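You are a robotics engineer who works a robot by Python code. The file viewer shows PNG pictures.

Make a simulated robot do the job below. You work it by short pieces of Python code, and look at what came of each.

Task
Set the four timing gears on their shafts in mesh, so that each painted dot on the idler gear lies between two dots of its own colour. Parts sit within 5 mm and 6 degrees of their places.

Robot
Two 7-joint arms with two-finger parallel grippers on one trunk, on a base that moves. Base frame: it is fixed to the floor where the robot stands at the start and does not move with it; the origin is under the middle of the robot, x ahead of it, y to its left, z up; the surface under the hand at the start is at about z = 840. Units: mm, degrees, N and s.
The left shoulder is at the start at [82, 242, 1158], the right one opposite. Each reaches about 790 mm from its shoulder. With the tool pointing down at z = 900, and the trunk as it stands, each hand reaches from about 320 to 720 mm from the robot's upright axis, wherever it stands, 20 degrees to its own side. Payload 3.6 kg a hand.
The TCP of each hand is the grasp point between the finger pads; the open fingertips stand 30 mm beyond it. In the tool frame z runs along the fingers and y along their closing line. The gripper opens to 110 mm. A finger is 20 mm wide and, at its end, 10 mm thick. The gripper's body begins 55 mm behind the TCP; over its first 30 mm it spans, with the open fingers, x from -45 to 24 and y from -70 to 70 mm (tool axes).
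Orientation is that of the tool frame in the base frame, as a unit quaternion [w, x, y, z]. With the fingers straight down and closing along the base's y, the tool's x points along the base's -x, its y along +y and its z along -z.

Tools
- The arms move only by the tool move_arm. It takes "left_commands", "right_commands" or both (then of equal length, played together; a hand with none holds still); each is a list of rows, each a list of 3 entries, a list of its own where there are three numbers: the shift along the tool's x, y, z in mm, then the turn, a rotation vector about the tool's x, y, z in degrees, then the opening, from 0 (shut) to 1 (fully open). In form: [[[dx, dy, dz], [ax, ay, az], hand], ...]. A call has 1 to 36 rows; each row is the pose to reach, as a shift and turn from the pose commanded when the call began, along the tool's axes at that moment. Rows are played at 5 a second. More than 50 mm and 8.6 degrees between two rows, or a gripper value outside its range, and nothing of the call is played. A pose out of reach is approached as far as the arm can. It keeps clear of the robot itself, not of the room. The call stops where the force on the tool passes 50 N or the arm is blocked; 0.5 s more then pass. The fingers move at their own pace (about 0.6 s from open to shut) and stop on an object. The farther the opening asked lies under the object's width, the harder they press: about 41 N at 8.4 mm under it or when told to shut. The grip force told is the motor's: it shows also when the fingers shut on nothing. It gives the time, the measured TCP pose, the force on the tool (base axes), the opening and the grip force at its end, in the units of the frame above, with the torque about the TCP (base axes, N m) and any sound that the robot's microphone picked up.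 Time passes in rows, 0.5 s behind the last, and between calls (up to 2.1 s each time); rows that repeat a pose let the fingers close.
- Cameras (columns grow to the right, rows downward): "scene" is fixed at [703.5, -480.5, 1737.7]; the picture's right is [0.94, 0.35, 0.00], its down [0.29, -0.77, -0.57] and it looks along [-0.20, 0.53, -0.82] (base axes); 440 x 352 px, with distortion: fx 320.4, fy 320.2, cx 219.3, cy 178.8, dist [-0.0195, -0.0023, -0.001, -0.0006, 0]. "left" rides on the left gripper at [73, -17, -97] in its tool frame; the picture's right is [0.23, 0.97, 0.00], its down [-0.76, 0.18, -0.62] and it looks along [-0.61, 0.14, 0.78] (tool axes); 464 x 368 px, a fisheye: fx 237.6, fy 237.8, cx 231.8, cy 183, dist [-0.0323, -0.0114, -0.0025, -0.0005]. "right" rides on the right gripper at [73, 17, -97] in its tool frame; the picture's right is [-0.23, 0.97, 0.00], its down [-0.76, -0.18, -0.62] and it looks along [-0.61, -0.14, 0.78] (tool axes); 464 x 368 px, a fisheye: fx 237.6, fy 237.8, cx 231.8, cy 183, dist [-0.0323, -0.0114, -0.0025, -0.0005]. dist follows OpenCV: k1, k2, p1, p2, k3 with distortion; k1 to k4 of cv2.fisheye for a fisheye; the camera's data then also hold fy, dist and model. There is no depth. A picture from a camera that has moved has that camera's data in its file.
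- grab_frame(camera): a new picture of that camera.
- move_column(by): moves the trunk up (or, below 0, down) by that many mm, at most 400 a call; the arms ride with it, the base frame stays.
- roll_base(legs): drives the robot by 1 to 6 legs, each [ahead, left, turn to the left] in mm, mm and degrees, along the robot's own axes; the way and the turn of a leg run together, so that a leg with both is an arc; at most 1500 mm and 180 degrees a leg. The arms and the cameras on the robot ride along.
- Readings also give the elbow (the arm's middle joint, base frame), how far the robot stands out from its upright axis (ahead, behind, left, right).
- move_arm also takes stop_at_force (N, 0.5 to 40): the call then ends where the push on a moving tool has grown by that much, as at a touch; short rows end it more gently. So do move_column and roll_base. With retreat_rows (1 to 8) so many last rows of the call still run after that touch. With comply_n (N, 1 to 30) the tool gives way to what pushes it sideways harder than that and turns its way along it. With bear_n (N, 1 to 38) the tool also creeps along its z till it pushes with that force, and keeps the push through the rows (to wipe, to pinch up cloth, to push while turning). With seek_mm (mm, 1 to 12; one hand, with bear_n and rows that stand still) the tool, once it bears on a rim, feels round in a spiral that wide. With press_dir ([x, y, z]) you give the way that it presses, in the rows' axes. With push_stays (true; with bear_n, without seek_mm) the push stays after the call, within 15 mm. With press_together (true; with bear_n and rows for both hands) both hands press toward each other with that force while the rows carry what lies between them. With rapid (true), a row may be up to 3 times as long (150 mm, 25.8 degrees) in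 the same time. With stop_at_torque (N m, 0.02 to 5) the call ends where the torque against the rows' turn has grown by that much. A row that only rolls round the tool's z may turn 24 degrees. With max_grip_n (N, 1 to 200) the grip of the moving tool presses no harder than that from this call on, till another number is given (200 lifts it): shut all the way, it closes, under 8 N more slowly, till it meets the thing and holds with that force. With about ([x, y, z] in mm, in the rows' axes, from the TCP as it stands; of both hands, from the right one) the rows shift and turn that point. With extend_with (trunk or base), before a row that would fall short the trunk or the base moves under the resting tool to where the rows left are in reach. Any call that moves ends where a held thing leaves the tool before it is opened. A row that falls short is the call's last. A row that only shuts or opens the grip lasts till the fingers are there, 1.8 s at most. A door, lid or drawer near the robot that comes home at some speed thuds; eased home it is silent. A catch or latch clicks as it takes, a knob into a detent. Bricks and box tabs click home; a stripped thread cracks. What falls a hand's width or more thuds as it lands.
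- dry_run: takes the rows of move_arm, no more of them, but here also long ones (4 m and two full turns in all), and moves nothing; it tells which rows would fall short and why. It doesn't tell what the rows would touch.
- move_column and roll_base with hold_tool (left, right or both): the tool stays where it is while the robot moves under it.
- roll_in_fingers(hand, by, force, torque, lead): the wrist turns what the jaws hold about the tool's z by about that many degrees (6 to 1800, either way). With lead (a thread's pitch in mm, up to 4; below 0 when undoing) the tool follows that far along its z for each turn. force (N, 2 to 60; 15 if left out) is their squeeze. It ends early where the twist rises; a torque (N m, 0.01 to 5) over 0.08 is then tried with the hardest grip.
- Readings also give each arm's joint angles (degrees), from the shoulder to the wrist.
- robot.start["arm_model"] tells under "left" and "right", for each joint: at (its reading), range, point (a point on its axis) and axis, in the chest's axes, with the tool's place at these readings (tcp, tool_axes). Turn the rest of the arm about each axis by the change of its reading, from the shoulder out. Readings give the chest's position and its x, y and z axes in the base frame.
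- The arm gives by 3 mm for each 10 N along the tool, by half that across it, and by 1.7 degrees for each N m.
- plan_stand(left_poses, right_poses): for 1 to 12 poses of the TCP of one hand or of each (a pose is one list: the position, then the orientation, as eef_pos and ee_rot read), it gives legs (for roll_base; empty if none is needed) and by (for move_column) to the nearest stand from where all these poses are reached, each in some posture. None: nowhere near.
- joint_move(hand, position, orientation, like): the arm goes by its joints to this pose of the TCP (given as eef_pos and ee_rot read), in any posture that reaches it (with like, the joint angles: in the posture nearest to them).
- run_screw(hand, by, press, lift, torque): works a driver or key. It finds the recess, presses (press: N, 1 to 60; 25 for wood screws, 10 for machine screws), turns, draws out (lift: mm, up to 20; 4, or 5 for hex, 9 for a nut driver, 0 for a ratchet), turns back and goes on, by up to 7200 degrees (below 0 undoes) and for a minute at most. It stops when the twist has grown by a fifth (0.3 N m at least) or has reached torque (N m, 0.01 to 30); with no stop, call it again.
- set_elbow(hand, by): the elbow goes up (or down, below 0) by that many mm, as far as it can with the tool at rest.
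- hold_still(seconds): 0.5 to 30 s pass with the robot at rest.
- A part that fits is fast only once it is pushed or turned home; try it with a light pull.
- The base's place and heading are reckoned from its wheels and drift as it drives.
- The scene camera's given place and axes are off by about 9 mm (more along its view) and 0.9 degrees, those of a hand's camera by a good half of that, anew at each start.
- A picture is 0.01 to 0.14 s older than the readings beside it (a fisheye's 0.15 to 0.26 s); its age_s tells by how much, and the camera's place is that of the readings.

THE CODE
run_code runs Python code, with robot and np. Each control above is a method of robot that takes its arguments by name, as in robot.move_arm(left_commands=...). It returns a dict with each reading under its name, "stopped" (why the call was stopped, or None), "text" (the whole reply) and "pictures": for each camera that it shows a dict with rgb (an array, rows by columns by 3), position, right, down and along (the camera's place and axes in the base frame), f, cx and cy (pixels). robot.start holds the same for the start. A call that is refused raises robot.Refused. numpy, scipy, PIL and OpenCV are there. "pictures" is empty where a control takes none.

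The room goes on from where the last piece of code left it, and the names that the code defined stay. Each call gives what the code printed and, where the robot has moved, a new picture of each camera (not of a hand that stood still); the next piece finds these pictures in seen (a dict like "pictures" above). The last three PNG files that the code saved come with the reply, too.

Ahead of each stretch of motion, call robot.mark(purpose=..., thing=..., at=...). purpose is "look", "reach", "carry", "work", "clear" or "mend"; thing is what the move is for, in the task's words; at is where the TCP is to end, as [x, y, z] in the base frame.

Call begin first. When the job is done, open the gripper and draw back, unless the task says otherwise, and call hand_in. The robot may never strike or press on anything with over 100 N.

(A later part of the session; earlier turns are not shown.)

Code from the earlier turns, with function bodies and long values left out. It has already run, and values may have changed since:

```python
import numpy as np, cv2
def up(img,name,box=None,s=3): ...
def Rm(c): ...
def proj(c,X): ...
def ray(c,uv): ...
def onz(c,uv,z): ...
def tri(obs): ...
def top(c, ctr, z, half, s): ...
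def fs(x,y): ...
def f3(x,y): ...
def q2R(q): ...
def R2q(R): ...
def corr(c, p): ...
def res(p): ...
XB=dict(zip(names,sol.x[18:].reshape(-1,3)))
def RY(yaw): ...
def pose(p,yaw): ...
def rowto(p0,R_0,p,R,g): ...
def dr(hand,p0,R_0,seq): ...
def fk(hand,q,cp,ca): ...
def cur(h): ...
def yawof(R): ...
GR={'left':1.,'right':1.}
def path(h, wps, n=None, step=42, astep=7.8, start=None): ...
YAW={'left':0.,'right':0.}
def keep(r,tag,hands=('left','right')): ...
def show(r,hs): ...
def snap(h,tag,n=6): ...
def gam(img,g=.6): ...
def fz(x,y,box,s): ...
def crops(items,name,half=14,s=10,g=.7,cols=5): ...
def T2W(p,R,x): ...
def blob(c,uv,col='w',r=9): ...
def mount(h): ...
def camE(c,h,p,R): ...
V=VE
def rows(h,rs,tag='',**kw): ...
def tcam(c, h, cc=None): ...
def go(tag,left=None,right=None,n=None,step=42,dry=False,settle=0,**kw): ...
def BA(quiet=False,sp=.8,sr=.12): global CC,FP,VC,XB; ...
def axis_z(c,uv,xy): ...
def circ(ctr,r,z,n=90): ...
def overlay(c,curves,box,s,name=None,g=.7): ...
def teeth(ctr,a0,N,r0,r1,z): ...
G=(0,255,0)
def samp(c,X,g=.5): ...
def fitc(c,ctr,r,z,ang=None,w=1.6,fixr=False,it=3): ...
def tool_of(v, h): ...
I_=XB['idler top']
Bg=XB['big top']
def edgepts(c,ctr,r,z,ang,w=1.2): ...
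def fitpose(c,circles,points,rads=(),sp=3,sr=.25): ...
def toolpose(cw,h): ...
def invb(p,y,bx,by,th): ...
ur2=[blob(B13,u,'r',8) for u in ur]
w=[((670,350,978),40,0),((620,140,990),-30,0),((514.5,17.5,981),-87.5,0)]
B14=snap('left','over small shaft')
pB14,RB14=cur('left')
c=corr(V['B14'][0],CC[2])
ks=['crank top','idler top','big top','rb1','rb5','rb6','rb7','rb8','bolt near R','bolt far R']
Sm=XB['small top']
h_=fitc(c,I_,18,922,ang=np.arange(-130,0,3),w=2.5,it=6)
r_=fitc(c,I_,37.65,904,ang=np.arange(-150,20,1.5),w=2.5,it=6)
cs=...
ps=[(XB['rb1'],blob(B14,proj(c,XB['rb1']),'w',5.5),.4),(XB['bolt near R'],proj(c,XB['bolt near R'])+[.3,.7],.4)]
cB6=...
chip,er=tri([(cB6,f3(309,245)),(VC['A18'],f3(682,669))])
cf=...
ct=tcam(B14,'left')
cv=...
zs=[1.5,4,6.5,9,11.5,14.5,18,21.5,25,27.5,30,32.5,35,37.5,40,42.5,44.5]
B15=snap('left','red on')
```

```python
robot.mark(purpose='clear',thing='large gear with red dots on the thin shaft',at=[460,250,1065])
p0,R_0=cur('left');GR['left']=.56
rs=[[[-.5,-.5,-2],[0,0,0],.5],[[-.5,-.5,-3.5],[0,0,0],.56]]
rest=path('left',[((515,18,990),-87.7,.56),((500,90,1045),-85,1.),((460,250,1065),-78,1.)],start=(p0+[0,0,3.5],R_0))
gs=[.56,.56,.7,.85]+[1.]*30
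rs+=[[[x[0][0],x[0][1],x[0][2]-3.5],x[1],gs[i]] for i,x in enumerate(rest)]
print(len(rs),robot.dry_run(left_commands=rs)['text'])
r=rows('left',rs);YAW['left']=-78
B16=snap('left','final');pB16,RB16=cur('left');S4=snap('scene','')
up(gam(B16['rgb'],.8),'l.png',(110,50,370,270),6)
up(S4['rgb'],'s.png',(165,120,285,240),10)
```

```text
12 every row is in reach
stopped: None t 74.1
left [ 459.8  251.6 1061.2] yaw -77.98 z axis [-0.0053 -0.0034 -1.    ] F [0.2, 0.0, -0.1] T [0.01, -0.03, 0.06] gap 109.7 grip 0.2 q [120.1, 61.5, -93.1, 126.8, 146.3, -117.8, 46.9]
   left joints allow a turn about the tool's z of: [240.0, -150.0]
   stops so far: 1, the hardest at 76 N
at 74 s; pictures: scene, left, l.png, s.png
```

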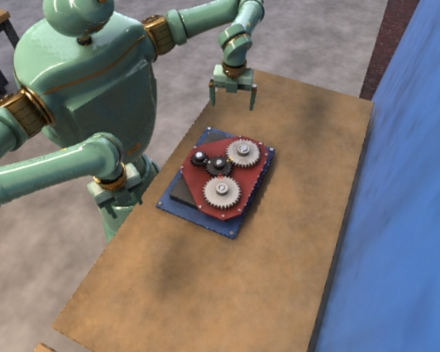

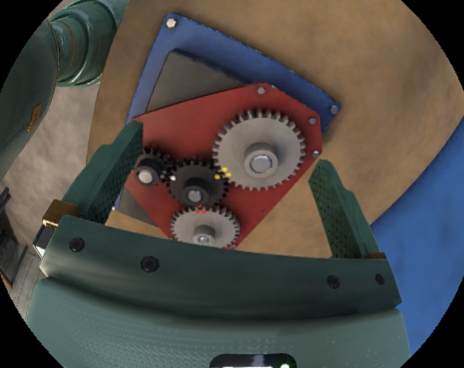

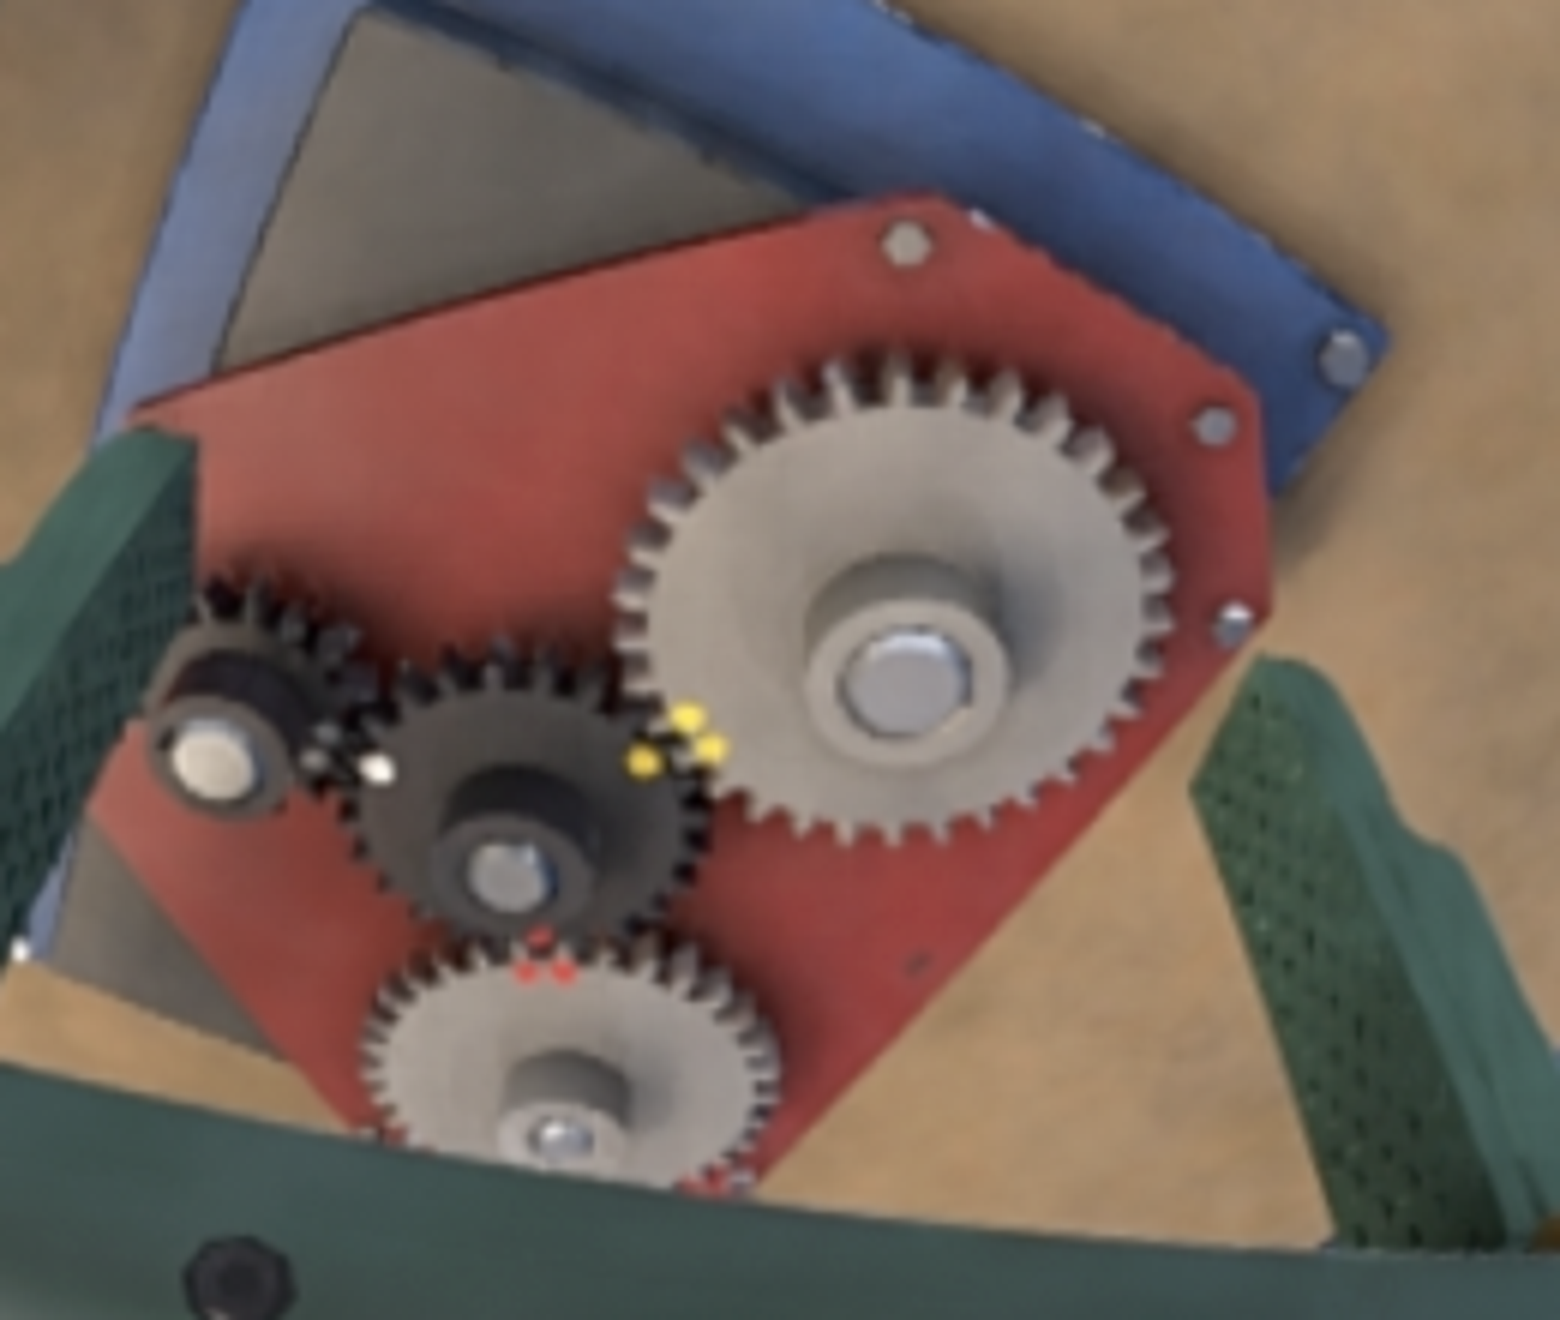

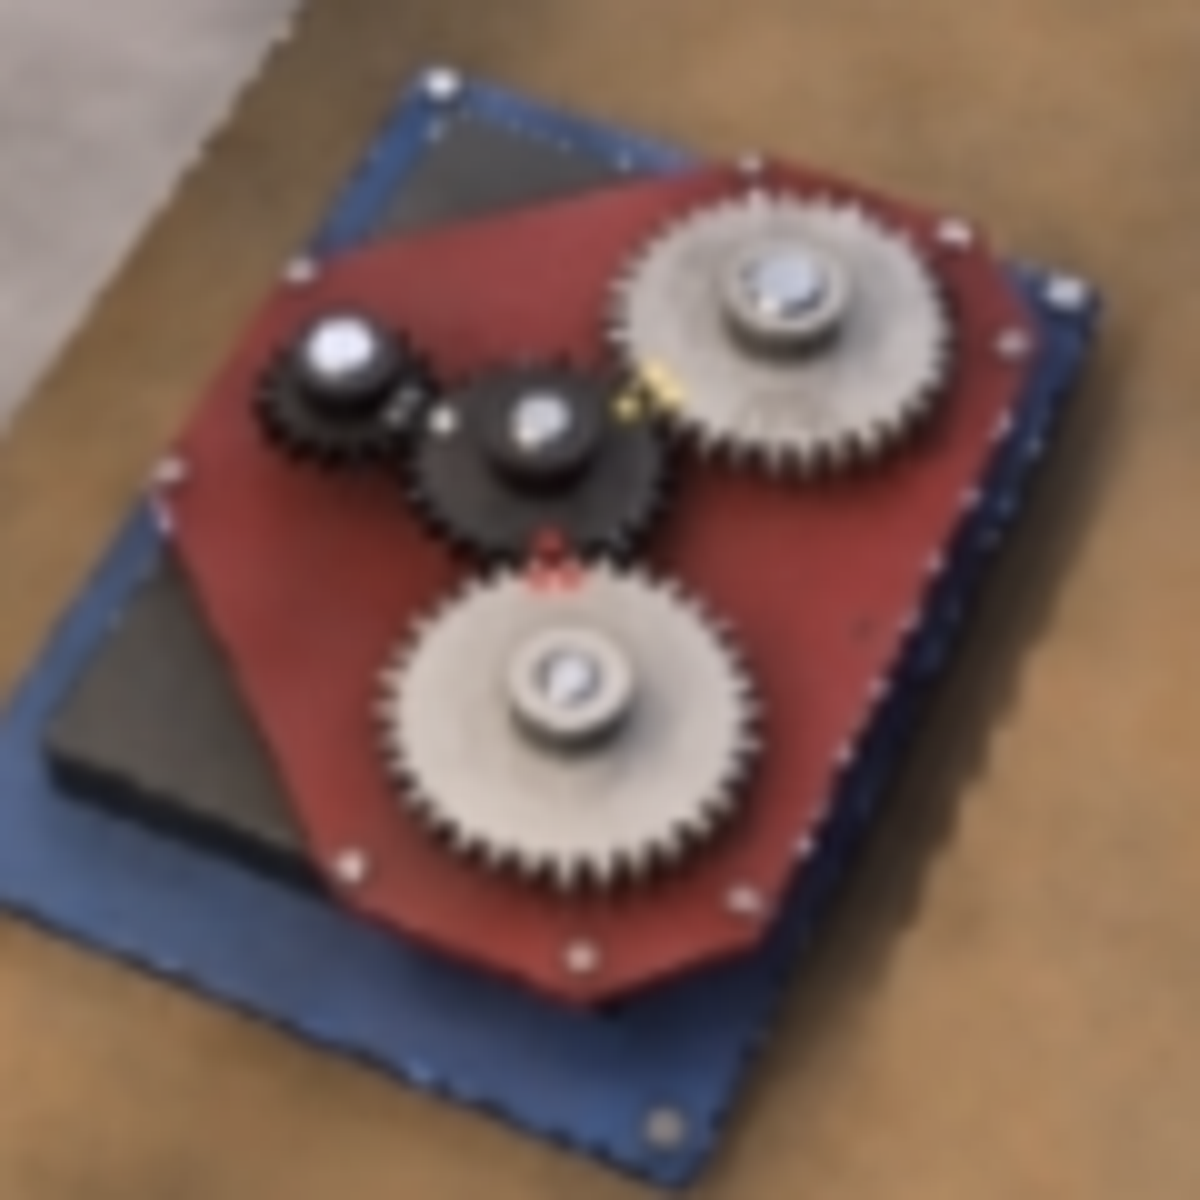

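```python
c=corr(camE(B16,'left',pB16,RB16),CC[2]);f6=lambda x,y:fz(x,y,(110,50),6)
ps=[(XB[k],f6(*u),.5) for k,u in {'rb3':(906,246),'rb4':(1213,427),'rb5':(1233,626),'bolt far L':(1344,358),'crank top':(211,763),'idler top':(510,877),'big top':(906,685),'small top':(561,1141),'bolt near R':(19,950)}.items()]
cf=fitpose(c,[],ps,sp=6,sr=.6)
Cr=XB['crank top']
def meas(name,ctr,other,us,rad):
    zs=np.arange(885,925,.1);best=min(zs,key=lambda z:sum((np.linalg.norm(onz(cf,f6(*u),z)[:2]-ctr[:2])-rad)**2 for u in us))
    m=np.mean([onz(cf,f6(*u),904.5) for u in us],0)-ctr;d=other-ctr
    print(name,'angle off centre line %.1f'%((np.degrees(np.arctan2(m[1],m[0])-np.arctan2(d[1],d[0]))+180)%360-180))
meas('small gear',Cr,I_,[(327,731),(315,760)],21);meas('idler white',I_,Cr,[(378,769)],34.7);meas('idler yellow',I_,Bg,[(645,761)],34.7);meas('idler red',I_,Sm,[(541,937)],34.7)
meas('yellow gear',Bg,I_,[(686,717),(709,748)],48.8);meas('red gear',Sm,I_,[(527,971),(563,971)],48.8)
for nm_,ctr,rad in (('idler',I_,37.7),('yellow',Bg,51.7),('red',Sm,51.7)):
    ang={'idler':np.arange(80,230,2),'yellow':np.arange(0,360,2),'red':np.arange(10,200,2)}[nm_]
    x,_=fitc(cf,ctr,rad,904,ang=ang,w=2,it=5);print(nm_,'face centre offset at z=904',(x[:2]-ctr[:2]).round(1),'r',x[2].round(1))
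```

```text
pose corr [-0.42  2.07  1.24 -0.38 -0.26  0.58] cost 6.9
small gear angle off centre line -5.0
idler white angle off centre line 3.0
idler yellow angle off centre line -1.6
idler red angle off centre line -0.2
yellow gear angle off centre line 0.6
red gear angle off centre line 0.8
idler face centre offset at z=904 [ 0.3 -1.9] r 38.5
yellow face centre offset at z=904 [ 1.  -0.9] r 52.7
red face centre offset at z=904 [ 0.1 -3.1] r 52.9
at 74 s; pictures: none, as the robot has not moved
```

```python
for nm_,ctr,rad in (('idler',I_,37.7),('yellow',Bg,51.7),('red',Sm,51.7)):
    ang={'idler':np.arange(80,230,2),'yellow':np.arange(0,360,2),'red':np.arange(10,200,2)}[nm_]
    x,_=fitc(cf,ctr,rad,906.5,ang=ang,w=2,it=5);print(nm_,(x[:2]-ctr[:2]).round(1),x[2].round(1))
for name,ctr,other,us in (('small',Cr,I_,[(327,731),(315,760)]),('idler white',I_,Cr,[(378,769)]),('idler yellow',I_,Bg,[(645,761)]),('idler red',I_,Sm,[(541,937)]),('yellow',Bg,I_,[(686,717),(709,748)]),('red',Sm,I_,[(527,971),(563,971)])):
    m=np.mean([onz(cf,f6(*u),907) for u in us],0)-ctr;d=other-ctr
    print(name,'%.1f deg, r %.1f'%((np.degrees(np.arctan2(m[1],m[0])-np.arctan2(d[1],d[0]))+180)%360-180,np.hypot(*m[:2])))
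```

```text
idler [-0.2  0.3] 38.1
yellow [0.1 0.5] 52.1
red [-0.8 -0.1] 52.4
small 1.1 deg, r 20.1
idler white -0.5 deg, r 35.3
idler yellow 0.9 deg, r 35.4
idler red 0.8 deg, r 36.1
yellow -1.3 deg, r 48.4
red 0.1 deg, r 49.7
at 74 s; pictures: none, as the robot has not moved
```

Request:
hand_in()

```text
Handed in.
```

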